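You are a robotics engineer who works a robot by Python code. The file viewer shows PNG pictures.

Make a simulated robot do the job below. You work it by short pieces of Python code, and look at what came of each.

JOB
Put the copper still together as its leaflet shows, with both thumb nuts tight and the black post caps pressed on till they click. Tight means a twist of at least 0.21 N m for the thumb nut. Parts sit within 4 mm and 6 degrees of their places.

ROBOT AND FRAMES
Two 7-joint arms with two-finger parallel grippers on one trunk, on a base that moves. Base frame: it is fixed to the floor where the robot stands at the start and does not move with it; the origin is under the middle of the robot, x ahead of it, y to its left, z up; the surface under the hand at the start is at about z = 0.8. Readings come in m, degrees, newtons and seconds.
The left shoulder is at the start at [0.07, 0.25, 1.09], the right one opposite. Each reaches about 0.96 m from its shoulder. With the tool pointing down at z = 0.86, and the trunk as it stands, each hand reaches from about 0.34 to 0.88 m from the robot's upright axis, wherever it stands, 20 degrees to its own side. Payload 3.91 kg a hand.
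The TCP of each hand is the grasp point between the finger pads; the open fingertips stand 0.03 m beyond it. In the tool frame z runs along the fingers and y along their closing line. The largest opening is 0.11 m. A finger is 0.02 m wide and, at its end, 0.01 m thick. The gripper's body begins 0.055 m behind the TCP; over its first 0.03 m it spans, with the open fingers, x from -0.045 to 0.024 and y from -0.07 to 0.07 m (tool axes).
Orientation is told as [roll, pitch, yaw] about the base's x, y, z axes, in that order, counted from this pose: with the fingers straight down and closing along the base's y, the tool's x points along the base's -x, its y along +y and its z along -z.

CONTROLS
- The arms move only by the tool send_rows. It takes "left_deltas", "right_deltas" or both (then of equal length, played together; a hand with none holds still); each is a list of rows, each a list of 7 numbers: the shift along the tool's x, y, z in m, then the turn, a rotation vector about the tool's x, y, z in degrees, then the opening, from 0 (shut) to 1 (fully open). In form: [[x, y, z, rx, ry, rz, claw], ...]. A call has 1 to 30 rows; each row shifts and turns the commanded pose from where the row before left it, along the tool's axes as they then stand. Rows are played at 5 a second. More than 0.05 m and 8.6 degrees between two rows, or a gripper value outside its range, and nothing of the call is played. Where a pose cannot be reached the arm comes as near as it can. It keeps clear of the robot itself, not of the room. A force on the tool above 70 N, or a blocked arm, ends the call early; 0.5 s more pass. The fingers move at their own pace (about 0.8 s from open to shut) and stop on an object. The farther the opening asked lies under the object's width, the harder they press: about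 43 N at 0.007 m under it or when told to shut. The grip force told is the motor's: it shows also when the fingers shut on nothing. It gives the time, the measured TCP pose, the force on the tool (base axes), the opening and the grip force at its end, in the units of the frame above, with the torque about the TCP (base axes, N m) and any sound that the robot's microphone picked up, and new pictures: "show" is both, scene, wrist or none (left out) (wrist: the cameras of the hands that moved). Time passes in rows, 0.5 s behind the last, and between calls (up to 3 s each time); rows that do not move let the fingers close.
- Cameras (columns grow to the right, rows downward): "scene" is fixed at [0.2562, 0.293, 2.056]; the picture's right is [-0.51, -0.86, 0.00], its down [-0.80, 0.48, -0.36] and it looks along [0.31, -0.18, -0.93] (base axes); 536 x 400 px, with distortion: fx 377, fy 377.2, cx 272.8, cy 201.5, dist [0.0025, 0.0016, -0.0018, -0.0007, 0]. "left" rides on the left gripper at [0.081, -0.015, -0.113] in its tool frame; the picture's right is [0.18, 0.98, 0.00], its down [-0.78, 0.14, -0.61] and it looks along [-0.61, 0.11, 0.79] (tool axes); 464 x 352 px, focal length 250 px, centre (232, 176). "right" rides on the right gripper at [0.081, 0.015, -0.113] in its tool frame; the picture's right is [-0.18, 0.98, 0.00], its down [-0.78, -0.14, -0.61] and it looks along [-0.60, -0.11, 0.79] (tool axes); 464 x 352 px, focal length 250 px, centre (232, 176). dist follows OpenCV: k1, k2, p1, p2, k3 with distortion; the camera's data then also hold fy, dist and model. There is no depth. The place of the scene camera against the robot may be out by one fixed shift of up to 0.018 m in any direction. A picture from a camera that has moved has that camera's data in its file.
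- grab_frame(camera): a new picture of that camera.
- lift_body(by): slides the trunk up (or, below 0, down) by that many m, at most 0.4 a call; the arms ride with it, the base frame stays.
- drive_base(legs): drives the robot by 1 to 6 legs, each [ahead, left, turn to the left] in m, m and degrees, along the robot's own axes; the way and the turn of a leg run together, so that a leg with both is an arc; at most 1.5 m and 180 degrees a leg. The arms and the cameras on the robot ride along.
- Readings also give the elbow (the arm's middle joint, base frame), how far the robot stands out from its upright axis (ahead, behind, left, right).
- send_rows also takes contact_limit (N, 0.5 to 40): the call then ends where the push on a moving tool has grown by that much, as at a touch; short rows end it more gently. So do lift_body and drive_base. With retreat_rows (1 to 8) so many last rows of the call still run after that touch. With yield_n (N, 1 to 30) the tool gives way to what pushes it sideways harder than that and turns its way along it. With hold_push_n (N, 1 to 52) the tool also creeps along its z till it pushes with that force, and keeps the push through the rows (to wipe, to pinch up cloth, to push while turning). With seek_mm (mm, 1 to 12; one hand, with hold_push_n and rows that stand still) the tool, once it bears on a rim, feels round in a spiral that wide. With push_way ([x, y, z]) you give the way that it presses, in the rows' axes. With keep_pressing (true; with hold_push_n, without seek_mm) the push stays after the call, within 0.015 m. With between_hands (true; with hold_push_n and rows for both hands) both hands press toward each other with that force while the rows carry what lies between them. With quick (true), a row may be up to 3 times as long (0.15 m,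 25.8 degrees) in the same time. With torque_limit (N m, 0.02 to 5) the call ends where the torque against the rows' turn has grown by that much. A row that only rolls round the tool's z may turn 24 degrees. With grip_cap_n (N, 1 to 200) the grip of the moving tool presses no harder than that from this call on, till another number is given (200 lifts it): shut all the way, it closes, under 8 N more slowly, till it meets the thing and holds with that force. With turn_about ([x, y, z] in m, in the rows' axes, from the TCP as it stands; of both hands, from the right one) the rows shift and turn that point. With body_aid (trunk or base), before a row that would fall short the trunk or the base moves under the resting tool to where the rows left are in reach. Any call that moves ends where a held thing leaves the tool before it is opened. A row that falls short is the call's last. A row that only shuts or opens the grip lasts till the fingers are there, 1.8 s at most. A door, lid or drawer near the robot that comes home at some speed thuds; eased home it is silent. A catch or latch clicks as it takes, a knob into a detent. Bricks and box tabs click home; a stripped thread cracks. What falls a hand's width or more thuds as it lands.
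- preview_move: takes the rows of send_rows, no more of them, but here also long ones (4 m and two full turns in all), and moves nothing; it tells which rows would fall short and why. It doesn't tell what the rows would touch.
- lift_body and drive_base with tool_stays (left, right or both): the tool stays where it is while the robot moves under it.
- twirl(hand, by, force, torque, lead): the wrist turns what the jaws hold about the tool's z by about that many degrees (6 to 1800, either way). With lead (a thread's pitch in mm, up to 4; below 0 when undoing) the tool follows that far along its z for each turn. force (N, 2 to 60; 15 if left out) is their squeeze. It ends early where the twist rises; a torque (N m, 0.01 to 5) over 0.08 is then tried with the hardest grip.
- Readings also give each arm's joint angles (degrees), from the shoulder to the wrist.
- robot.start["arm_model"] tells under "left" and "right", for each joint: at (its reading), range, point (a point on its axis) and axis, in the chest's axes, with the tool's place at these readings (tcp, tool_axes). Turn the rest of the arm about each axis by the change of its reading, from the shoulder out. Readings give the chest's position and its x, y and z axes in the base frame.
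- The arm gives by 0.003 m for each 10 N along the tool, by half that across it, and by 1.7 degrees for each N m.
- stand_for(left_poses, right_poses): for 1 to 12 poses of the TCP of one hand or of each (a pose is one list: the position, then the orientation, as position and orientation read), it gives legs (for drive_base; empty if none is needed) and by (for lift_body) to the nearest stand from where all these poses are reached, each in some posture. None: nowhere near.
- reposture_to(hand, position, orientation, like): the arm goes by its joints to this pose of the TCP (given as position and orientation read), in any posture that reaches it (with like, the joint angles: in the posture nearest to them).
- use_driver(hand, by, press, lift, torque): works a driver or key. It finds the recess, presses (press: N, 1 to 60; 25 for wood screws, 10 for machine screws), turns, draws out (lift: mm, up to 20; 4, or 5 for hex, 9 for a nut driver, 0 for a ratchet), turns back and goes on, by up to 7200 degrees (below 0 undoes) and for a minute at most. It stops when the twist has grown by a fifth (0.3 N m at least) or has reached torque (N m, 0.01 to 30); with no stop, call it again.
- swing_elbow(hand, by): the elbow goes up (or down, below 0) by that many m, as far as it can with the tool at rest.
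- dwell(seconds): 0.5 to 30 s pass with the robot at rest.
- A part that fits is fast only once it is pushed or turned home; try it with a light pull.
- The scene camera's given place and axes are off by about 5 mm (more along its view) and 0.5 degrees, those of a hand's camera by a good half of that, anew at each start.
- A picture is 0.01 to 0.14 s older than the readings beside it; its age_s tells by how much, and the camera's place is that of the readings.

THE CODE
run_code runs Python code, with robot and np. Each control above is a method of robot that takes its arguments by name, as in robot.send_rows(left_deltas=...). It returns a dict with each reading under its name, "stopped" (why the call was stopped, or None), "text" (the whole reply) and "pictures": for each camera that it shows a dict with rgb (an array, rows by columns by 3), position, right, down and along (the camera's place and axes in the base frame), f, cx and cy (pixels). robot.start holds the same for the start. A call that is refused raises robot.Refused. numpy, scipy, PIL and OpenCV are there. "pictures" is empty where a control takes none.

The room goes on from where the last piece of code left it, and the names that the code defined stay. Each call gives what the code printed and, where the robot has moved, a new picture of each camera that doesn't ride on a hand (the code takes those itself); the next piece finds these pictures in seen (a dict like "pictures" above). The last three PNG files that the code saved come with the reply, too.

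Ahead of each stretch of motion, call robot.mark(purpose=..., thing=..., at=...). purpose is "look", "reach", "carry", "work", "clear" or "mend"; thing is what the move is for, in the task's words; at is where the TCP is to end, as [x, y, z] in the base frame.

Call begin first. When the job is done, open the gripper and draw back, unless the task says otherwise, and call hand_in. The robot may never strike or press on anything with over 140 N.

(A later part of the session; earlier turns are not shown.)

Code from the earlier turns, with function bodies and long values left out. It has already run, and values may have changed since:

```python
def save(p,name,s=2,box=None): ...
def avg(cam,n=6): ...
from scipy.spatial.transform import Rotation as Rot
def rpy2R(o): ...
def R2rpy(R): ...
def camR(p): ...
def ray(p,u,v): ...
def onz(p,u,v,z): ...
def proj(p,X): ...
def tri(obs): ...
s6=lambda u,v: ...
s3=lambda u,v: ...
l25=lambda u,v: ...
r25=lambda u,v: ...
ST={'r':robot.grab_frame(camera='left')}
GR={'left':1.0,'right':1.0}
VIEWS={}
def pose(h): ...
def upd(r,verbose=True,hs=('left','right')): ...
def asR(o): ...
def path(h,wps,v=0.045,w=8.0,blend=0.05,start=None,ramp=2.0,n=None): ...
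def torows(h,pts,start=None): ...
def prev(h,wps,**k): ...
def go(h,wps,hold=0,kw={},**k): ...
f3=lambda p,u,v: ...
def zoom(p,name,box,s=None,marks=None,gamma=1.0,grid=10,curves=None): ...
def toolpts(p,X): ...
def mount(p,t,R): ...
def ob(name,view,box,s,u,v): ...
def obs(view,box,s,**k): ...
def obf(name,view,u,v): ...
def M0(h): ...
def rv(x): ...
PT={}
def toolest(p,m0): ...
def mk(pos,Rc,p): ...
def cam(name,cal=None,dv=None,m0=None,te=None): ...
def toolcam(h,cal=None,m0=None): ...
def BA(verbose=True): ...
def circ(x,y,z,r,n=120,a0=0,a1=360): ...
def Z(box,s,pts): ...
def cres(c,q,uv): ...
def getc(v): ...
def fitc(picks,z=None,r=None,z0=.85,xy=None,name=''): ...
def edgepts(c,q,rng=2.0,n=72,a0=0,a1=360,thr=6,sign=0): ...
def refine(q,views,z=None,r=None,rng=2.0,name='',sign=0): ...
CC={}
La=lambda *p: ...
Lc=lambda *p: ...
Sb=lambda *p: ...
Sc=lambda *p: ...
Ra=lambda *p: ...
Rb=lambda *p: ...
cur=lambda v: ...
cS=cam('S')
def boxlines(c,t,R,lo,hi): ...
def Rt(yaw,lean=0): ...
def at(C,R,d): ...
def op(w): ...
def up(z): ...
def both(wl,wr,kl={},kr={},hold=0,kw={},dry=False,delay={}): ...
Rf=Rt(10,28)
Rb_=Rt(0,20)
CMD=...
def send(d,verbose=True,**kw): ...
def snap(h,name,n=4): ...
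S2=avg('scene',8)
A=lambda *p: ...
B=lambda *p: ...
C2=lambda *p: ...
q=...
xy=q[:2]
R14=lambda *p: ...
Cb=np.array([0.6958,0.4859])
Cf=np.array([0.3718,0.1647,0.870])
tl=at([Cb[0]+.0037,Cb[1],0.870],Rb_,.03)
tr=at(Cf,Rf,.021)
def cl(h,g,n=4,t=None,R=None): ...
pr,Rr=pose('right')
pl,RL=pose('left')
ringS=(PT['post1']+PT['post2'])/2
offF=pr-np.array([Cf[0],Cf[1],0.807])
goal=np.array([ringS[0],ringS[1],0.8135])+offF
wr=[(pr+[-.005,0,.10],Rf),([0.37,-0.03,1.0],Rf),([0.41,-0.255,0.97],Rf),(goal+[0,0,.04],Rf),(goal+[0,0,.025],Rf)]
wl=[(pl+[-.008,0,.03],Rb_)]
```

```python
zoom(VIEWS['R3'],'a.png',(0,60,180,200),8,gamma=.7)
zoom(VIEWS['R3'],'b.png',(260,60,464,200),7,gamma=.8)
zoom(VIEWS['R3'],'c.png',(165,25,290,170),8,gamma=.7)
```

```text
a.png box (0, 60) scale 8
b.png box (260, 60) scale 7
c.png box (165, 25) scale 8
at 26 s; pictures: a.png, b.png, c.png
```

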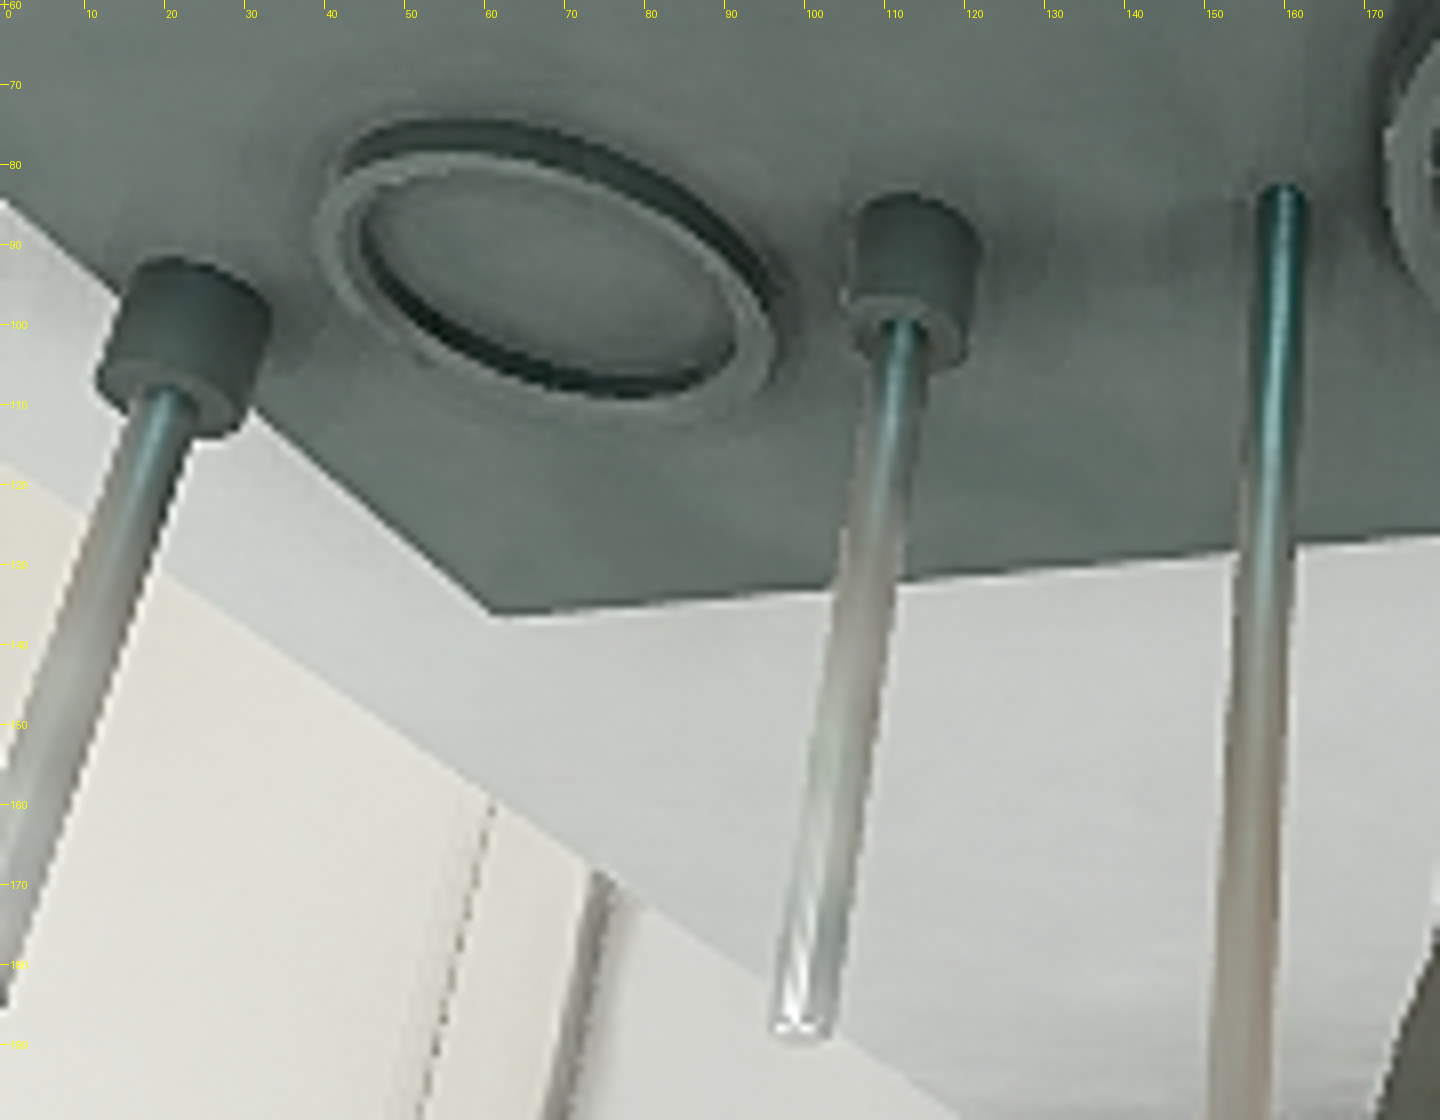

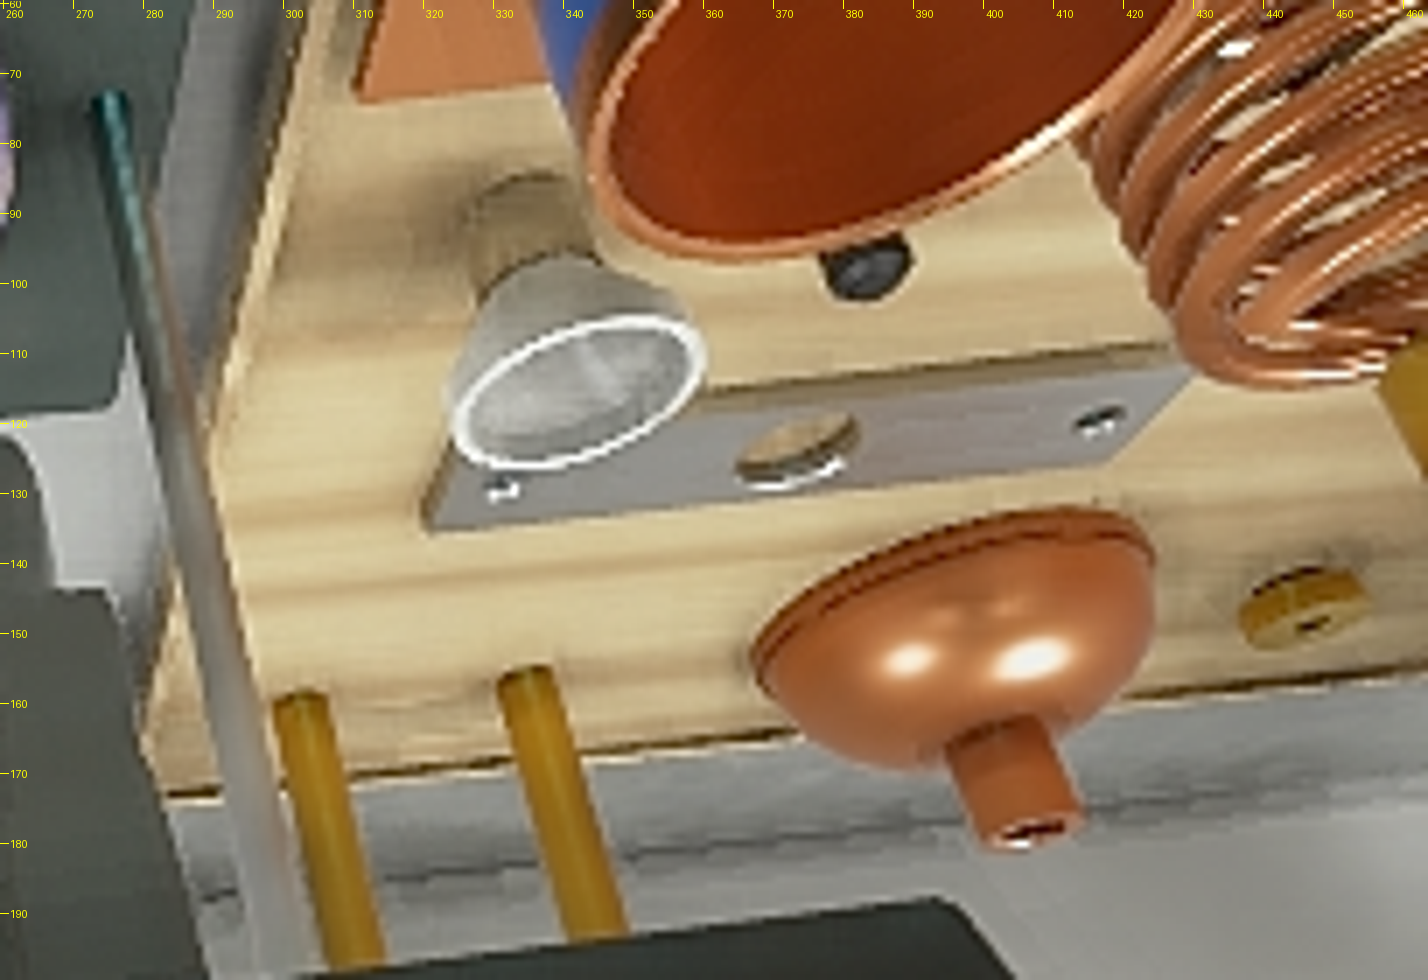

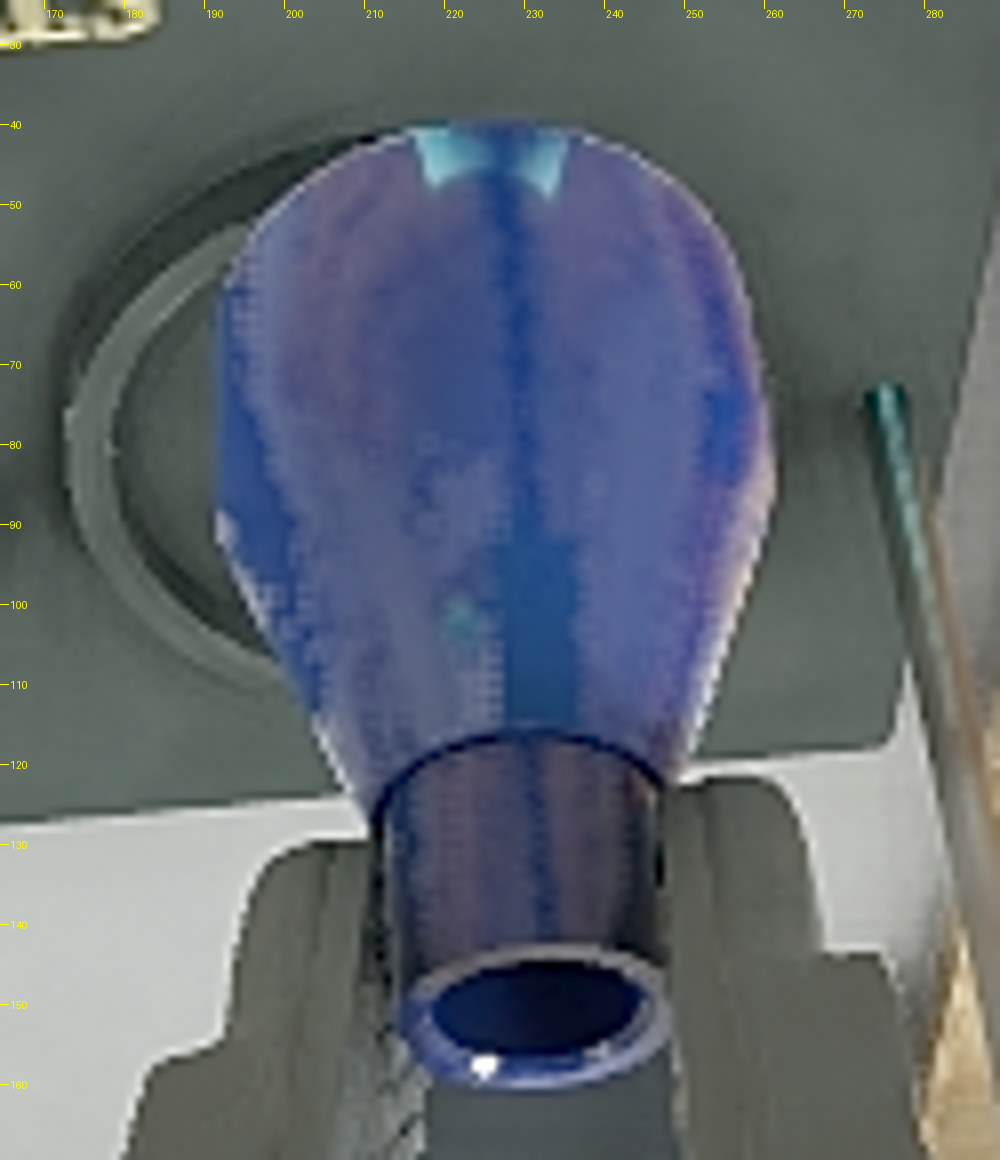

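```python
obs('R3',(0,60),8,baseFR=(492,616),post1=(802,1030),foot1=(906,333),foot2=(167,400),rodRb=(1282,196))
obs('R3',(260,60),7,baseFL=(115,408),rodLb=(109,98),barc1=(429,533),barc2=(1113,461),condc1=(360,103),funnel=(578,391),dome=(1032,830),nut1=(1311,625),barh0=(799,455))
BA(['post1','post2','foot1','foot2','rodRb','rodLb','rodL','rodR','colL','baseFR','baseFL','dome','nut1','funnel','barh0'])
Ra3=lambda *p:Z((0,60),8,p); Rc3=lambda *p:Z((165,25),8,p)
CC['ringS']=fitc({'R0':Ra((545,470),(645,375),(775,440),(610,600),(570,545)),'R3':Ra3((316,235),(360,168),(470,150),(620,195),(735,270),(777,350),(700,415),(480,385),(370,310))},name='ringS')
CC['ringSi']=fitc({'R0':Ra((562,470),(645,392),(765,450),(625,595)),'R3':Ra3((355,228),(470,168),(700,280),(740,345),(630,400),(470,360))},name='ringSi')
CC['ringB']=fitc({'R0':Ra((1220,280),(1300,80),(1480,585),(1300,490))+Rb((172,240),(100,430),(100,70)),'R3':Rc3((66,430),(120,305),(230,220),(110,590),(220,685))},name='ringB')
CC['ringBi']=fitc({'R0':Ra((1248,280),(1325,95),(1480,553),(1320,468))+Rb((143,240),(80,405),(80,90)),'R3':Rc3((112,430),(200,278),(150,570),(260,660))},name='ringBi')
c=cam('R3')
# flask in hand: use level circles of known radius
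top=fitc({'R3':Rc3((402,1020),(450,965),(555,943),(640,963),(670,1015),(620,1070),(520,1090),(440,1070))},r=.0112,z0=.98,name='top')
bot=fitc({'R3':Rc3((235,270),(330,165),(500,122),(620,140),(720,225))},z=top[2]-.071,name='bot')
print(c['tcp'],top[:3]-c['tcp'],bot[:3]-c['tcp'],'was',-offF)
def ok(**d):
    t=robot.preview_move(**{h+'_deltas':rows[:30] for h,rows in d.items()})['text']
    if 'every row is in reach' not in t: raise RuntimeError(t)
def go(h,wps,hold=0,kw={},dry=False,**k):
    rows=torows(h,path(h,wps,**k)); rows+= [[0,0,0,0,0,0,rows[-1][6]]]*hold
    ok(**{h:rows})
    if dry: print('ok',len(rows)); return
    return send({h:rows},**kw)
def both(wl,wr,kl={},kr={},hold=0,kw={},dry=False,delay={}):
    d={'left':torows('left',path('left',wl,**kl)),'right':torows('right',path('right',wr,**kr))}
    for h,k in delay.items(): d[h]=[[0,0,0,0,0,0,GR[h]]]*k+d[h]
    n=max(map(len,d.values()))+hold
    for h in d: d[h]+=[[0,0,0,0,0,0,d[h][-1][6]]]*(n-len(d[h]))
    ok(**d)
    if dry: print('ok',n,{h:len(x) for h,x in d.items()}); return
    return send(d,**kw)
wr=[([0.435,-0.13,1.02],Rt(10,24)),([0.44,-0.25,1.01],Rt(10,24)),(goal+[0,0,.06],Rf),(goal+[0,0,.02],Rf)]
go('right',wr,dry=True)
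```

```text
cost 53.97191618551213 367
S [13.8893  5.2443  8.0429] [-0.6051 -0.2424  0.0035]
left [-1.8774  0.1864  1.9103] [-0.4484  0.1133 -0.1653]
right [-0.5584  0.0856 -0.6312] [-0.1628 -0.0931 -0.115 ]
fg [0.0097 0.0296 0.0008]
L0 [ 0.1883 -0.0014  0.1545] [-0.0065 -0.0116  0.0119]
L1 [-0.1914  0.1961 -0.0168] [-0.004   0.0026 -0.0054]
R0 [ 0.0236  0.6786 -0.079 ] [-0.0161 -0.0223  0.0218]
R1 [ 0.1318 -0.4148  0.418 ] [ 0.0075 -0.0026 -0.008 ]
R3 [-0.1909 -0.3825 -0.5356] [ 0.0113  0.0237 -0.0108]
leaf1 [ 0.0153 -0.021   0.016 ] [ 0.0008 -0.0001  0.0009]
baseFR [ 0.5883 -0.3307  0.8147] {'R0': [-0.5, -0.3], 'S': [-0.1, -0.1], 'R3': [0.3, 0.1]}
post2 [ 0.4987 -0.3217  0.95  ] {'R0': [0.3, -0.1], 'S': [0.2, -0.0]}
post1 [ 0.4935 -0.21    0.9499] {'R0': [0.2, -0.3], 'S': [-0.1, 0.2], 'R3': [-0.3, 0.4]}
rodR [ 0.4906 -0.1534  1.0454] {'R0': [-0.0, -0.4], 'S': [0.2, -0.1]}
foot2 [ 0.4987 -0.3216  0.8356] {'R0': [-0.4, 0.4], 'R3': [0.2, -0.3]}
foot1 [ 0.4935 -0.2099  0.8355] {'R0': [0.1, 0.3], 'R3': [-0.1, 0.0]}
rodRb [ 0.4906 -0.1535  0.8147] {'R0': [-0.2, 0.4], 'S': [-0.6, 0.5], 'R3': [-0.0, 0.0]}
baseFL [0.5712 0.0072 0.8148] {'R0': [0.3, -0.1], 'L0': [0.2, 0.3], 'S': [0.6, -0.6], 'R3': [0.1, -0.4]}
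rodL [ 0.4837 -0.0088  1.0453] {'R0': [0.1, -0.2], 'S': [-0.0, -1.0]}
colL [ 0.4837 -0.0087  1.0193] {'R0': [-0.2, -0.1]}
rodLb [ 0.4837 -0.0089  0.8147] {'R0': [0.7, 0.1], 'L0': [0.7, -0.8], 'S': [-0.0, -0.2], 'R3': [0.3, 0.4]}
barh0 [0.603  0.1819 0.8164] {'R0': [0.0, 0.5], 'L0': [-0.1, 0.2], 'S': [0.2, 0.1], 'R3': [0.2, -0.5]}
funnel [0.5234 0.0826 0.8534] {'R0': [0.2, 0.2], 'L0': [-0.1, 0.5], 'S': [0.4, 0.3], 'R3': [-0.0, -0.3]}
dome [0.6983 0.2789 0.8826] {'L0': [0.0, 0.1], 'S': [-0.0, 0.2], 'R3': [-0.1, 0.0]}
nut1 [0.6982 0.3881 0.8231] {'L0': [-0.0, 0.0], 'S': [0.0, -0.1], 'L1': [0.0, 0.0], 'R3': [0.1, -0.2]}
ringS [ 0.4946 -0.2639  0.8237  0.0291] rms 0.46
ringSi [ 0.4942 -0.2644  0.8233  0.025 ] rms 0.59
ringB [ 0.487  -0.0815  0.826   0.0541] rms 0.59
ringBi [ 0.4853 -0.0815  0.8256  0.0475] rms 0.51
top [ 0.3954 -0.0773  0.9734  0.0112] rms 0.36
bot [ 0.3933 -0.0764  0.9024  0.0253] rms 0.26
[ 0.3789 -0.0791  0.9918] [ 0.0165  0.0018 -0.0184] [ 0.0144  0.0027 -0.0894] was [ 0.0088  0.0015 -0.0833]
ok 9
at 28 s; pictures: scene
```

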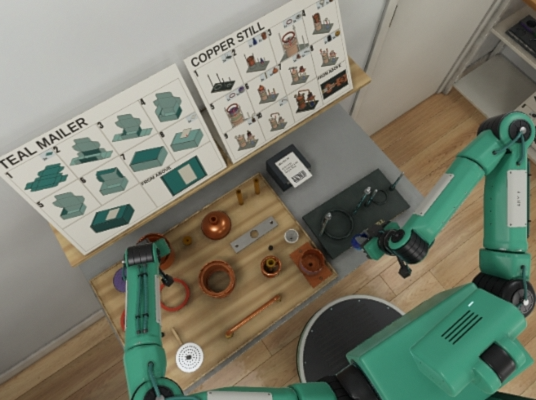

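```python
offF=np.array([-0.0088,-0.0015,0.0848])
ringS=(PT['post1']+PT['post2'])/2
goal=np.array([ringS[0],ringS[1],0.8147])+offF
robot.mark(purpose='carry',thing='blue flask to its ring',at=list(goal))
CMD['right']=pose('right')
wr=[([0.435,-0.13,1.02],Rt(10,24)),([0.44,-0.25,1.01],Rt(10,24)),(goal+[0,0,.06],Rf),(goal+[0,0,.016],Rf)]
go('right',wr,v=[.04,.04,.035,.02])
snap('right','R4'); c=cam('R4'); b=c['tcp']-offF; print('flask bottom',b,'ring',ringS)
zoom(VIEWS['R4'],'b.png',(100,0,360,190),6,gamma=.7,marks=proj(c,[PT[k] for k in ('post1','post2','foot1','foot2','rodRb','baseFR')]),curves=[proj(c,circ(ringS[0],ringS[1],.8235,r,n=50)) for r in (.025,.029)]+[proj(c,circ(*b,.0237,n=50)),proj(c,circ(b[0],b[1],b[2]+.071,.0107,n=30))])
```

```text
t 32.3 stopped: None
  right [0.4883, -0.2678, 0.9127] [0.1, -27.8, 10.1] F [0.0, 0.2, -1.1] T [-0.02, -0.01, 0.0] open 0.0207 grip 17.5 q [101.8, 68.2, -105.2, 135.6, -114.8, 69.5, -117.4]
  extra {"right joints allow a turn about the tool's z of": [290.0, -60.0]}
   read-cmd right [ 1.  -0.5 -2.8] [0.05 0.21 0.15]
   snap R4 cam-read [-0.5  0.4 -0.4] [ 0.12 -0.07 -0.1 ]
flask bottom [ 0.4969 -0.2661  0.8277] ring [ 0.4961 -0.2658  0.9499]
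b.png box (100, 0) scale 6
at 34 s; pictures: scene, b.png
```

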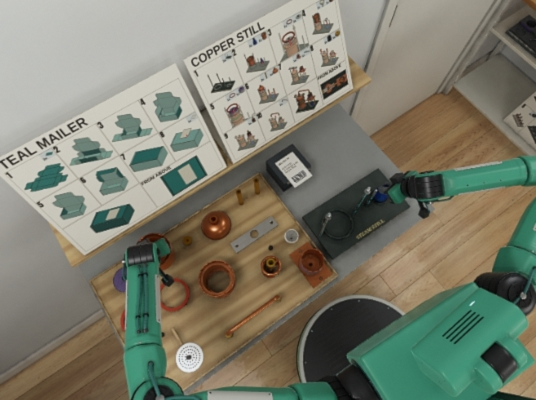

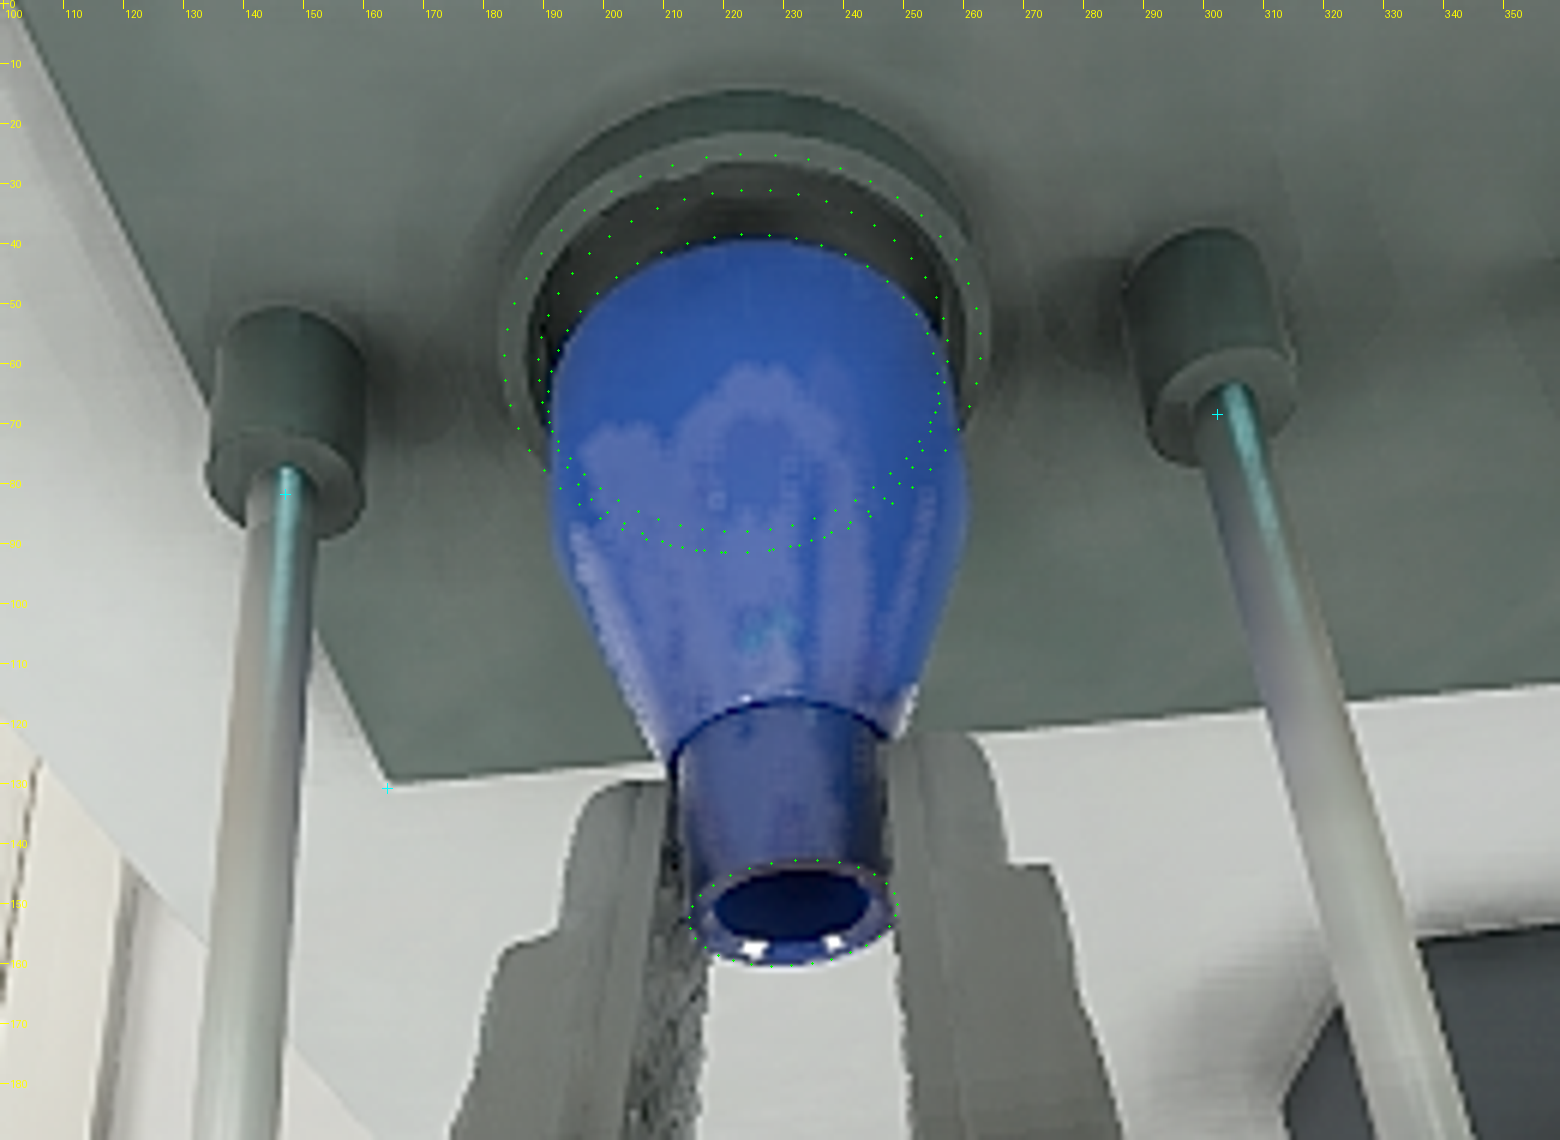

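```python
obs('R4',(100,0),6,baseFR=(388,784),foot2=(285,485),foot1=(1223,406))
BA(['post1','post2','foot1','foot2','baseFR'])
R4=lambda *p:Z((100,0),6,p)
q=fitc({'R0':Ra((562,470),(645,392),(765,450),(625,595)),'R3':Ra3((355,228),(470,168),(700,280),(740,345),(630,400),(470,360)),'R4':R4((528,360),(580,235),(745,160),(880,200),(958,325))},name='ringSi')
q2=fitc({'R0':Ra((545,470),(645,375),(775,440),(610,600),(570,545)),'R3':Ra3((316,235),(360,168),(470,150),(620,195),(735,270),(777,350),(700,415),(480,385),(370,310)),'R4':R4((499,360),(560,210),(745,130),(900,180),(990,330))},name='ringS')
c=cam('R4'); b=c['tcp']-offF; print(b,(PT['post1']+PT['post2'])/2)
refine([*b,.0237],[('R4',110,270)],z=b[2],name='flask bottom')
refine(q,[('R4',110,270)],z=q[2],name='ring in',sign=1,rng=3)
refine(q2,[('R4',130,250)],z=q2[2],name='ring out',sign=-1,rng=3)
```

```text
cost 55.09214724036329 379
S [14.3932  4.7198  7.6664] [-0.6366 -0.2462  0.0327]
left [-2.0503  0.2543  2.1695] [-0.4276  0.099  -0.147 ]
right [-0.8587  0.0445 -0.389 ] [-0.1113 -0.1114 -0.1053]
fg [0.0097 0.0297 0.0007]
L0 [ 0.201  -0.0009  0.1452] [-0.008  -0.0119  0.0143]
L1 [-0.2212  0.1716 -0.0358] [-0.0036  0.0033 -0.0046]
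R0 [-0.0896  0.7678 -0.1523] [-0.0198 -0.0213  0.0283]
R1 [ 0.0831 -0.3821  0.3848] [ 0.0069 -0.0024 -0.0075]
R3 [-0.3607 -0.3011 -0.6225] [ 0.0081  0.0282 -0.0064]
R4 [ 0.357  -0.1167  0.1874] [ 0.0034 -0.0041 -0.0038]
leaf1 [ 0.007  -0.0241  0.0151] [ 0.001  -0.      0.0007]
baseFR [ 0.5878 -0.3305  0.8144] {'R0': [-0.5, -0.3], 'S': [-0.1, -0.1], 'R3': [0.3, 0.0], 'R4': [-0.0, 0.1]}
post2 [ 0.4983 -0.3215  0.9497] {'R0': [0.2, -0.2], 'S': [0.3, -0.0]}
post1 [ 0.4933 -0.2097  0.9496] {'R0': [0.3, -0.4], 'S': [-0.1, 0.2], 'R3': [-0.2, 0.4]}
foot2 [ 0.4983 -0.3215  0.8352] {'R0': [-0.4, 0.3], 'R3': [0.1, -0.4], 'R4': [0.1, 0.2]}
foot1 [ 0.4932 -0.2097  0.8353] {'R0': [0.2, 0.2], 'R3': [-0.1, -0.0], 'R4': [-0.1, -0.0]}
ringSi [ 0.4953 -0.2654  0.8215  0.0255] rms 0.76
ringS [ 0.4963 -0.2654  0.8215  0.0297] rms 0.63
[ 0.4973 -0.2662  0.8279] [ 0.4958 -0.2656  0.9497]
flask bottom [ 0.4989 -0.2654  0.8279  0.0245] med 0.13 72
ring in [ 0.497  -0.2654  0.8215  0.0271] med 0.11 72
ring out [ 0.497  -0.2654  0.8215  0.0302] med 0.11 69
at 34 s; pictures: none, as the robot has not moved
```

```python
p,R=pose('right')
robot.mark(purpose='carry',thing='blue flask into its ring',at=list(p+[-.0013,.0003,-.0135]))
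r=go('right',[(p+[-.0013,.0003,-.002],R),(p+[-.0013,.0003,-.018],R)],v=.003,ramp=1,blend=0,kw=dict(contact_limit=3))
print(r['text'][-300:])
snap('right','R5'); c=cam('R5'); print('bottom',c['tcp']-offF)
zoom(VIEWS['R5'],'b.png',(100,0,360,190),5,gamma=.7)
```

```text
t 37.3 stopped: stopped in row 8 (right hand): the force on the tool changed by as much as was asked; the commanded pose now lies on the row's line, as far along as the tool got
  right [0.4867, -0.2679, 0.9007] [0.1, -27.8, 10.1] F [0.3, -0.6, 0.0] T [-0.02, -0.02, -0.01] open 0.0207 grip 18.2 q [100.0, 68.1, -105.9, 135.7, -117.2, 68.6, -116.5]
  extra {"right joints allow a turn about the tool's z of": [290.0, -60.0], 'stopped in row 8 (right hand)': "the force on the tool changed by as much as was asked; the commanded pose now lies on the row's line, as far along as the tool got"}
   read-cmd right [ 0.6 -0.9  3.2] [0.05 0.21 0.15]
0.29, 0.643, 0.686]
chest position: [0.0047, 0.0007, 1.0917]
chest axes: [[1.0, 0.0, -0.0038], [0.0, 1.0, -0.0005], [0.0038, 0.0005, 1.0]]
stopped in row 8 (right hand): the force on the tool changed by as much as was asked; the commanded pose now lies on the row's line, as far along as the tool got
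   snap R5 cam-read [ 0.4  0.8 -1.4] [-0.02 -0.11 -0.05]
bottom [ 0.4957 -0.266   0.8153]
b.png box (100, 0) scale 5
at 39 s; pictures: scene, b.png
```

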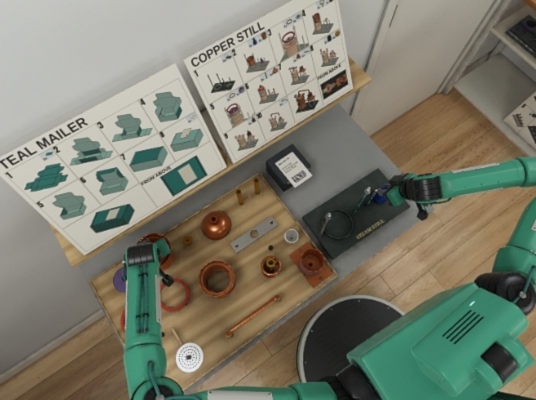

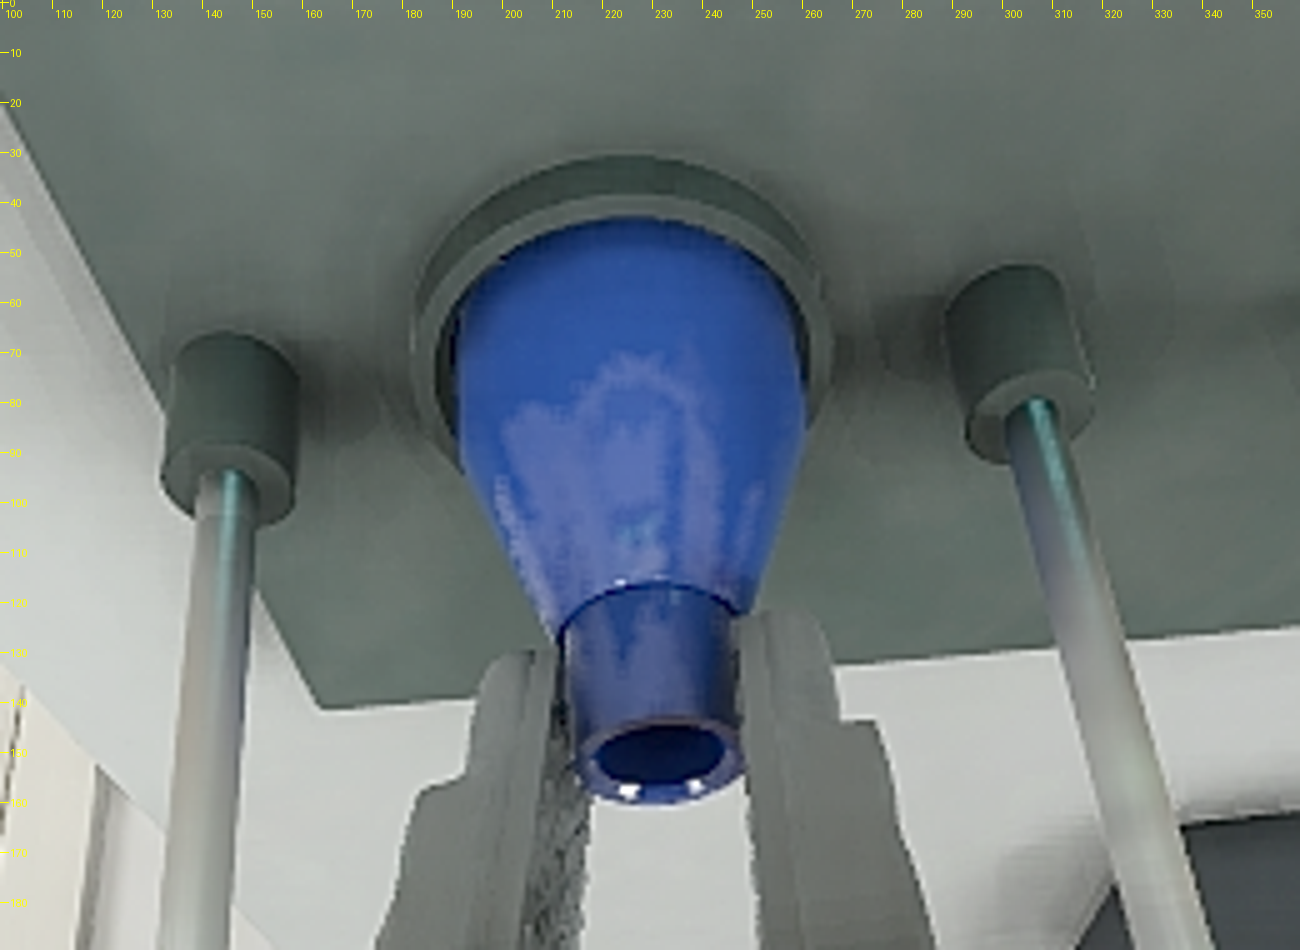

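```python
for uv in [(67,229),(394,188.5),(434,238)]:
    o,d=ray(toolcam('right'),*uv); print([ (o+d*(z-o[2])/d[2]).round(4) for z in (-.055,-.06,-.07)])
for v in ('L2','L3'):
    c=cam(v); q0=c['tcp']+[.0065,0,0]
    q=fitc({v:Z((0,0),3,[(378,445),(392,505) ,(690,291),(530,315),(850,320),(1017,485),(1000,540),(500,604),(570,622),(800,641),(880,625)][:1]+[(690,291),(530,315),(850,320),(1017,485),(1000,540),(500,604),(800,641),(880,625)])},r=.0561,z0=q0[2],name=v); print(q[:3]-c['tcp'])
    q=refine([q[0],q[1],q[2]-.089,.046],[(v,110,250)],z=q[2]-.089,name='bottom',rng=3); print(q[:3]-c['tcp'])
def vcam(h,t,R):
    tc=toolcam(h); return mk(t+R@tc['position'],R@camR(tc),tc)
ringB=(PT['rodL']+PT['rodR'])/2
for t,R in [([0.46,-0.33,1.03],Rt(55,35)),([0.47,-0.33,1.05],Rt(50,25)),([0.47,-0.35,1.08],Rt(55,20))]:
    print(proj(vcam('right',np.array(t),R),[[ringB[0],ringB[1],z] for z in (.82,.9,.97)]))
    prev('right',[(pose('right')[0]+[-.02,0,.07],Rf),(t,R)])
```

```text
[array([ 0.0221, -0.0553, -0.055 ]), array([ 0.027 , -0.0492, -0.06  ]), array([ 0.037 , -0.0372, -0.07  ])]
[array([ 0.0217,  0.0552, -0.055 ]), array([ 0.0267,  0.0518, -0.06  ]), array([ 0.0367,  0.045 , -0.07  ])]
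[array([-0.0062,  0.0748, -0.055 ]), array([ 0.0012,  0.0697, -0.06  ]), array([ 0.016 ,  0.0595, -0.07  ])]
L2 [0.6953 0.4877 0.8985 0.0561] rms 0.85
[0.0061 0.0003 0.0028]
bottom [0.6948 0.4874 0.8095 0.0468] med 0.12 64
[ 0.0056  0.     -0.0862]
L3 [0.6877 0.4882 0.9255 0.0561] rms 1.02
[0.0063 0.0002 0.0027]
bottom [0.6864 0.4875 0.8365 0.0463] med 0.23 72
[ 0.005  -0.0005 -0.0863]
[[313.768   75.278 ]
 [324.3698 119.7684]
 [334.8241 163.6404]]
right 10 right hand would fall short: row 8, 9, 10 (row 8: joint 7 at its end (1 is at the shoulder); short by 0.01 m and 6.0 degrees; another posture of the arm reaches the last pose; with body_aid the robot looks for a place from which the rows are in reach)
[[330.6484  89.541 ]
 [344.3743 128.9082]
 [358.8282 170.3637]]
right 9 right hand would fall short: row 8 (row 8: joint 7 at its end (1 is at the shoulder); short by 0.013 m and 5.0 degrees; another posture of the arm reaches the last pose; with body_aid the robot looks for a place from which the rows are in reach)
[[320.5459 107.2159]
 [332.5283 141.0073]
 [345.2458 176.8717]]
right 10 right hand would fall short: row 8, 9, 10 (row 8: joint 7 at its end (1 is at the shoulder); short by 0.015 m and 5.0 degrees; another posture of the arm reaches the last pose; with body_aid the robot looks for a place from which the rows are in reach)
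at 42 s; pictures: scene
```

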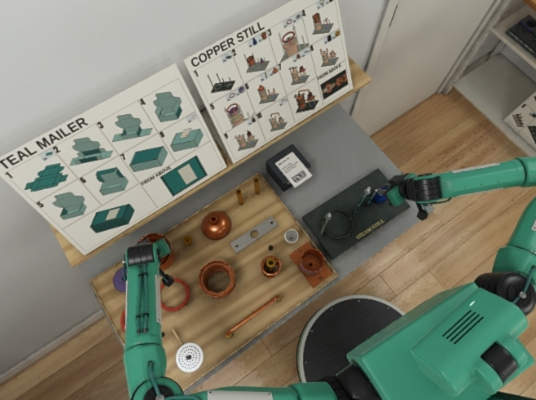

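```python
p,R=pose('right')
tpark=np.array([0.455,-0.315,1.03]); Rpark=Rt(36,28)
print(proj(vcam('right',tpark,Rpark),[[ringB[0],ringB[1],z] for z in (.82,.9,.97)]))
robot.mark(purpose='clear',thing='blue flask',at=list(tpark))
send({'right':cl('right',op(.042),2)},verbose=False)
Rb2=Rt(2.7,20); Rz=lambda a:Rot.from_euler('z',a,degrees=True).as_matrix()
offB=Rz(2.7)@np.array([-.0052,.0002,.0875])
goal=np.array([ringB[0],ringB[1],.8145])+offB
robot.mark(purpose='carry',thing='boiler to its ring (right hand draws back)',at=list(goal))
wr=[(p+[-.02,0,.07],Rf,op(.05)),(tpark,Rpark,op(.06))]
wl=[([0.63,0.475,0.99],Rb_),([0.55,0.36,1.035],Rb_),([0.43,0.14,1.035],Rb2),([0.385,0.02,1.02],Rb2),([0.39,-0.083,0.975],Rb2),(goal+[0,0,.05],Rb2),(goal+[0,0,.022],Rb2)]
both(wl,wr,kl=dict(v=[.03,.045,.045,.04,.035,.025,.015],blend=[.04,.08,.06,.05,.04,.02]),kr=dict(v=.03))
snap('left','L4');snap('right','R6')
c=cam('L4'); b=c['tcp']-offB; print(b,ringB)
zoom(VIEWS['L4'],'a.png',(0,0,464,230),4,gamma=.7,marks=proj(c,[PT[k] for k in ('post1','foot1','foot2','rodRb','rodLb','baseFL','baseFR')]),curves=[proj(c,circ(ringB[0],ringB[1],.825,r,n=70)) for r in (.048,.054)]+[proj(c,circ(*b,.0462,n=50))])
c=cam('R6')
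zoom(VIEWS['R6'],'b.png',(164,0,464,200),5,gamma=.7,marks=proj(c,[PT[k] for k in ('post1','post2','foot1','foot2','rodRb','rodLb','baseFL','baseFR')]),curves=[proj(c,circ(ringB[0],ringB[1],.825,r,n=70)) for r in (.048,.054)]+[proj(c,circ(*b,.0462,n=50))])
```

```text
[[356.1931  66.5712]
 [373.9484 111.8129]
 [392.7545 159.7323]]
Traceback (most recent call last):
  File "code27", line 13, in <module>
    both(wl,wr,kl=dict(v=[.03,.045,.045,.04,.035,.025,.015],blend=[.04,.08,.06,.05,.04,.02]),kr=dict(v=.03))
    ~~~~^^^^^^^^^^^^^^^^^^^^^^^^^^^^^^^^^^^^^^^^^^^^^^^^^^^^^^^^^^^^^^^^^^^^^^^^^^^^^^^^^^^^^^^^^^^^^^^^^^^^
  File "code22", line 28, in both
    ok(**d)
    ~~^^^^^
  File "code22", line 17, in ok
    if 'every row is in reach' not in t: raise RuntimeError(t)
                                         ^^^^^^^^^^^^^^^^^^^^^
RuntimeError: left hand would fall short: row 14, 15, 16, 17, 18, 19, 20 (row 14: joint 1, 2 at its end (1 is at the shoulder); short by 0.004 m and 0.0 degrees; another posture of the arm reaches the last pose; with body_aid the robot looks for a place from which the rows are in reach)
at 44 s; pictures: scene
```

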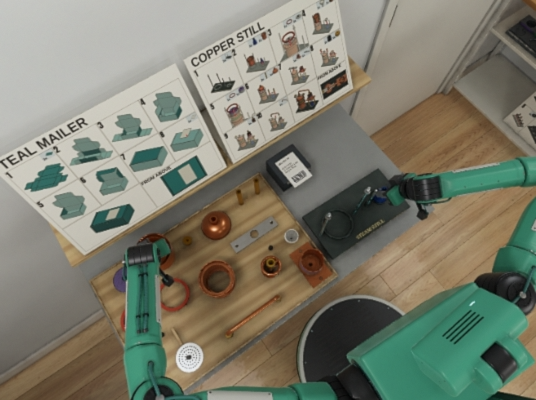

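```python
AM=robot.start['arm_model']
def fk(h,q,chest=None):
    m=AM[h]; R=np.eye(3); t=np.zeros(3); Ps=[];As=[]
    for i in range(7):
        a=np.array(m['axis'][i]);a=a/np.linalg.norm(a); p=np.array(m['point'][i]); Ps.append(R@p+t); As.append(R@a)
        Q=rv(a*np.radians(q[i]-m['at'][i])); t=R@(p-Q@p)+t; R=R@Q
    ch=np.array(ST['r']['chest position']) if chest is None else np.array(chest); A=np.array(ST['r']['chest axes']).T
    return ch+A@(R@np.array(m['tcp'])+t), A@R@np.array(m['tool_axes']).T, ch+np.array(Ps)@A.T, np.array(As)@A.T
for h in ('left','right'):
    t,R,Ps,_=fk(h,ST['r'][h+'_joint angles']); print(t-pose(h)[0],R2rpy(R),Ps[3],ST['r'][h+'_elbow'])
def ik(h,t,R,q0,chest=None,it=60,center=.3):
    q=np.array(q0,float); rg=np.array(AM[h]['range']); mid=rg.mean(1); hw=(rg[:,1]-rg[:,0])/2
    for k in range(it):
        p,Q,Ps,As=fk(h,q,chest); e=np.r_[t-p,.3*Rot.from_matrix(R@Q.T).as_rotvec()]
        J=np.r_[np.cross(As,p-Ps).T,.3*As.T]; Ji=J.T@np.linalg.inv(J@J.T+1e-5*np.eye(6))
        x=(q-mid)/hw; g=-center*x**7/np.radians(hw)*.3*(k<it-8)
        dq=Ji@e+(np.eye(7)-Ji@J)@g; dq*=min(1,.15/(abs(dq).max()+1e-9)); q=np.clip(q+np.degrees(dq),rg[:,0],rg[:,1])
    return q,np.linalg.norm(e),np.minimum(q-rg[:,0],rg[:,1]-q).min(),Ps[3]
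KL={'transit':([.39,-.083,.975],Rb2),'boiler':(goal,Rb2),'sieve pl':([.487,-.082,.90],Rt(-64,0)),'sieve pl0':([.48,-.082,.90],Rt(0,20)),'sieve pk':([.365,.547,.84],Rt(0,0)),'g2':([.549,.637,.84],Rt(0,0)),'col pl':([.487,-.082,.97],Rt(-60,0)),'nutR':([.49,-.154,1.06],Rt(-60,0)),'nut1':([.69,.388,.84],Rt(0,10)),'basket':([.67,.613,.87],Rt(0,20)),'cap':([.493,-.21,.975],Rt(-87,0))}
ch0=np.array(ST['r']['chest position'])
for dz,dy in [(0,0),(-.1,0),(-.2,0),(-.3,0),(0,-.15),(-.1,-.15)]:
    print('trunk',dz,'base y',dy)
    for k,(t,R) in KL.items():
        q,e,mg,el=ik('left',np.array(t),R,ST['r']['left_joint angles'],ch0+[0,dy,dz]); print('  ',k,q.round(0),round(e,3),round(mg),el.round(2))
```

```text
[-0.0033 -0.0015  0.0025] [ -0.0459 -20.3297  -0.232 ] [0.2766 0.5616 1.2372] [0.2753, 0.5612, 1.2352]
[-0.0025  0.0002  0.0021] [  0.1149 -27.9318   9.9886] [ 0.2366 -0.614   1.1154] [0.236, -0.612, 1.1193]
trunk 0 base y 0
   transit [-66. 147.  83. 127.  89. -83. 124.] 0.236 0 [0.39 0.45 1.23]
   boiler [-66. 147.  73. 118.  80. -75. 115.] 0.254 0 [0.39 0.45 1.23]
   sieve pl [-66. 147.  72. 107. 103. -69.  29.] 0.242 0 [0.39 0.45 1.23]
   sieve pl0 [-66. 147.  72. 118.  79. -74. 113.] 0.252 0 [0.39 0.45 1.23]
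   sieve pk [  9. 112. -37. 120.  98. -56.  18.] 0.0 24 [0.06 0.62 1.23]
   g2 [-49. 116.  18.  79. 116. -62.  -2.] 0.0 17 [0.22 0.61 1.2 ]
   col pl [-66. 147.  78. 105. 108. -77.  31.] 0.222 0 [0.39 0.45 1.23]
   nutR [-64. 147.  84.  98. 115. -83.  32.] 0.3 0 [0.38 0.45 1.24]
   nut1 [-64. 139.  35.  83. 113. -49.  27.] 0.0 2 [0.36 0.5  1.21]
   basket [-57. 123.  26.  72. 122. -44.  -3.] 0.0 9 [0.27 0.58 1.2 ]
   cap [-66. 147.  80.  99. 108. -75.  11.] 0.374 0 [0.39 0.45 1.23]
trunk -0.1 base y 0
   transit [-51. 147.  85. 121. 105. -79. 113.] 0.212 0 [0.34 0.45 1.21]
   boiler [-66. 147.  82. 114.  90. -83. 107.] 0.223 0 [0.39 0.45 1.13]
   sieve pl [-66. 147.  81. 104. 110. -80.  26.] 0.217 0 [0.39 0.45 1.13]
   sieve pl0 [-66. 147.  82. 115.  89. -82. 105.] 0.221 0 [0.39 0.45 1.13]
   sieve pk [ 24. 115. -36. 120. 106. -71.  15.] 0.0 24 [0.02 0.62 1.14]
   g2 [-37. 114.  20.  80. 113. -75.  -1.] 0.0 29 [0.19 0.61 1.12]
   col pl [-63. 147.  84. 101. 116. -85.  27.] 0.214 0 [0.38 0.45 1.15]
   nutR [-55. 147.  86.  91. 125. -87.  26.] 0.306 0 [0.36 0.45 1.19]
   nut1 [-56. 137.  39.  83. 114. -60.  26.] 0.0 10 [0.33 0.51 1.15]
   basket [-48. 121.  30.  72. 118. -57.  -2.] 0.0 18 [0.24 0.59 1.13]
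   cap [-63. 147.  85.  94. 116. -82.   7.] 0.366 0 [0.38 0.45 1.15]
trunk -0.2 base y 0
   transit [-40. 147.  86. 112. 118. -82. 101.] 0.201 0 [0.29 0.45 1.16]
   boiler [-56. 147.  84. 109. 102. -83. 100.] 0.214 0 [0.36 0.45 1.09]
   sieve pl [-60. 147.  85.  99. 119. -86.  22.] 0.216 0 [0.37 0.45 1.06]
   sieve pl0 [-56. 147.  84. 109. 102. -82.  97.] 0.211 0 [0.36 0.45 1.09]
   sieve pk [ -39.   82.   67.  116.   97. -115.   22.] 0.015 0 [0.05 0.65 0.86]
   g2 [-29. 117.  22.  76. 115. -86.  -3.] 0.0 29 [0.18 0.6  1.05]
   col pl [-54. 147.  86.  93. 126. -90.  22.] 0.224 0 [0.35 0.45 1.1 ]
   nutR [-47. 147.  87.  82. 133. -94.  21.] 0.326 0 [0.33 0.45 1.13]
   nut1 [-50. 137.  44.  80. 117. -72.  24.] 0.0 10 [0.31 0.51 1.07]
   basket [-42. 123.  34.  67. 118. -68.  -3.] 0.0 24 [0.24 0.58 1.05]
   cap [-54. 147.  87.  87. 126. -87.   1.] 0.373 0 [0.35 0.45 1.09]
trunk -0.3 base y 0
   transit [-32. 147.  87. 101. 127. -88.  91.] 0.209 0 [0.26 0.45 1.08]
   boiler [-46. 147.  85. 100. 113. -87.  91.] 0.219 0 [0.32 0.45 1.03]
   sieve pl [-51. 147.  86.  91. 128. -93.  16.] 0.23 0 [0.34 0.45 1.01]
   sieve pl0 [-46. 147.  85. 101. 113. -86.  88.] 0.216 0 [0.32 0.45 1.03]
   sieve pk [  28.  117.  -10.  109.  119. -100.   12.] 0.0 15 [0.01 0.61 0.96]
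   g2 [-26. 123.  24.  68. 119. -95.  -6.] 0.0 20 [0.19 0.58 0.99]
   col pl [-46. 147.  87.  83. 133. -98.  17.] 0.249 0 [0.32 0.45 1.03]
   nutR [ -41.  147.   87.   71.  138. -102.   16.] 0.363 0 [0.3  0.45 1.05]
   nut1 [-46. 139.  50.  72. 119. -83.  21.] 0.0 8 [0.31 0.5  1.  ]
   basket [-39. 128.  39.  57. 119. -80.  -6.] 0.0 19 [0.25 0.56 0.98]
   cap [-47. 147.  87.  79. 133. -93.  -4.] 0.393 0 [0.32 0.45 1.03]
trunk 0 base y -0.15
   transit [-64. 147.  79. 137.  88. -81. 112.] 0.044 0 [0.38 0.3  1.24]
   boiler [-66. 147.  66. 126.  77. -71. 104.] 0.063 0 [0.39 0.3  1.22]
   sieve pl [-66. 147.  65. 115. 102. -69.  18.] 0.065 0 [0.39 0.3  1.22]
   sieve pl0 [-66. 147.  65. 126.  77. -70. 101.] 0.061 0 [0.39 0.3  1.22]
   sieve pk [-36.  69.  45.  97.  74. -99.  -8.] 0.0 16 [0.   0.48 0.98]
   g2 [-65. 119.  21.  47. 133. -67. -31.] 0.0 1 [0.26 0.45 1.16]
   col pl [-66. 147.  74. 113. 107. -78.  20.] 0.04 0 [0.39 0.3  1.23]
   nutR [-63. 147.  83. 105. 115. -86.  23.] 0.122 0 [0.38 0.3  1.25]
   nut1 [-64. 133.  28.  69. 125. -51.   3.] 0.0 2 [0.33 0.39 1.2 ]
   basket [-66. 127.  20.  38. 155. -54. -38.] 0.053 0 [0.3  0.42 1.17]
   cap [-66. 147.  78. 105. 108. -78.   1.] 0.197 0 [0.39 0.3  1.23]
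trunk -0.1 base y -0.15
   transit [-49. 147.  81. 132. 106. -80. 102.] 0.029 0 [0.33 0.3  1.22]
   boiler [-62. 147.  76. 123.  90. -79.  96.] 0.032 0 [0.38 0.3  1.15]
   sieve pl [-64. 147.  76. 112. 110. -81.  15.] 0.037 0 [0.38 0.3  1.14]
   sieve pl0 [-62. 147.  75. 124.  90. -77.  94.] 0.03 0 [0.38 0.3  1.15]
   sieve pk [ -37.   73.   57.   98.   79. -110.   -6.] 0.0 5 [0.02 0.49 0.91]
   g2 [-53. 117.  24.  48. 124. -79. -28.] 0.0 13 [0.23 0.45 1.09]
   col pl [-59. 147.  79. 109. 117. -86.  16.] 0.039 0 [0.37 0.3  1.17]
   nutR [-54. 147.  85.  97. 124. -93.  18.] 0.134 0 [0.35 0.3  1.19]
   nut1 [-55. 131.  32.  70. 121. -62.   4.] 0.0 11 [0.3  0.4  1.13]
   basket [-64. 124.  35.  37. 135. -66. -31.] 0.0 2 [0.29 0.43 1.08]
   cap [-63. 147.  84. 100. 116. -86.  -2.] 0.19 0 [0.38 0.3  1.15]
at 44 s; pictures: none, as the robot has not moved
```

```python
rng=np.random.default_rng(0)
sols=[]
for i in range(40):
    rg=np.array(AM['left']['range']); q0=rng.uniform(rg[:,0],rg[:,1])*.8
    q,e,mg,el=ik('left',goal,Rb2,q0,it=100)
    if e<1e-3: sols.append(q); print(q.round(0),round(mg),el.round(2))
```

```text
[  98.    7.  -99.  109. -105.   85.  -74.] 30 [0.47 0.28 1.14]
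[  92.    7.  -94.  109. -108.   91.  -75.] 24 [0.47 0.28 1.11]
[ 84.   7. -86. 109.  66. -99. 101.] 16 [0.47 0.28 1.05]
[ 136.  -13. -133.  109.  -72.   39.  -75.] 10 [0.35 0.15 1.36]
[ 107.    5. -107.  109.   82.  -75.  108.] 28 [0.46 0.26 1.2 ]
[  94.    7.  -95.  109. -108.   90.  -75.] 25 [0.47 0.28 1.12]
[  83.    7.  -85.  109.   65. -100.  101.] 15 [0.47 0.28 1.04]
[ 90.   7. -92. 109.  70. -93. 104.] 22 [0.47 0.28 1.09]
[  72.    6.  -76.  109.   56. -110.   95.] 5 [0.45 0.27 0.98]
[ 86.   7. -88. 109.  67. -97. 102.] 18 [0.47 0.28 1.07]
[ 93.   7. -94. 109.  72. -91. 105.] 24 [0.47 0.28 1.11]
[ 104.    6. -104.  109.   79.  -79.  108.] 29 [0.46 0.27 1.18]
at 44 s; pictures: none, as the robot has not moved
```

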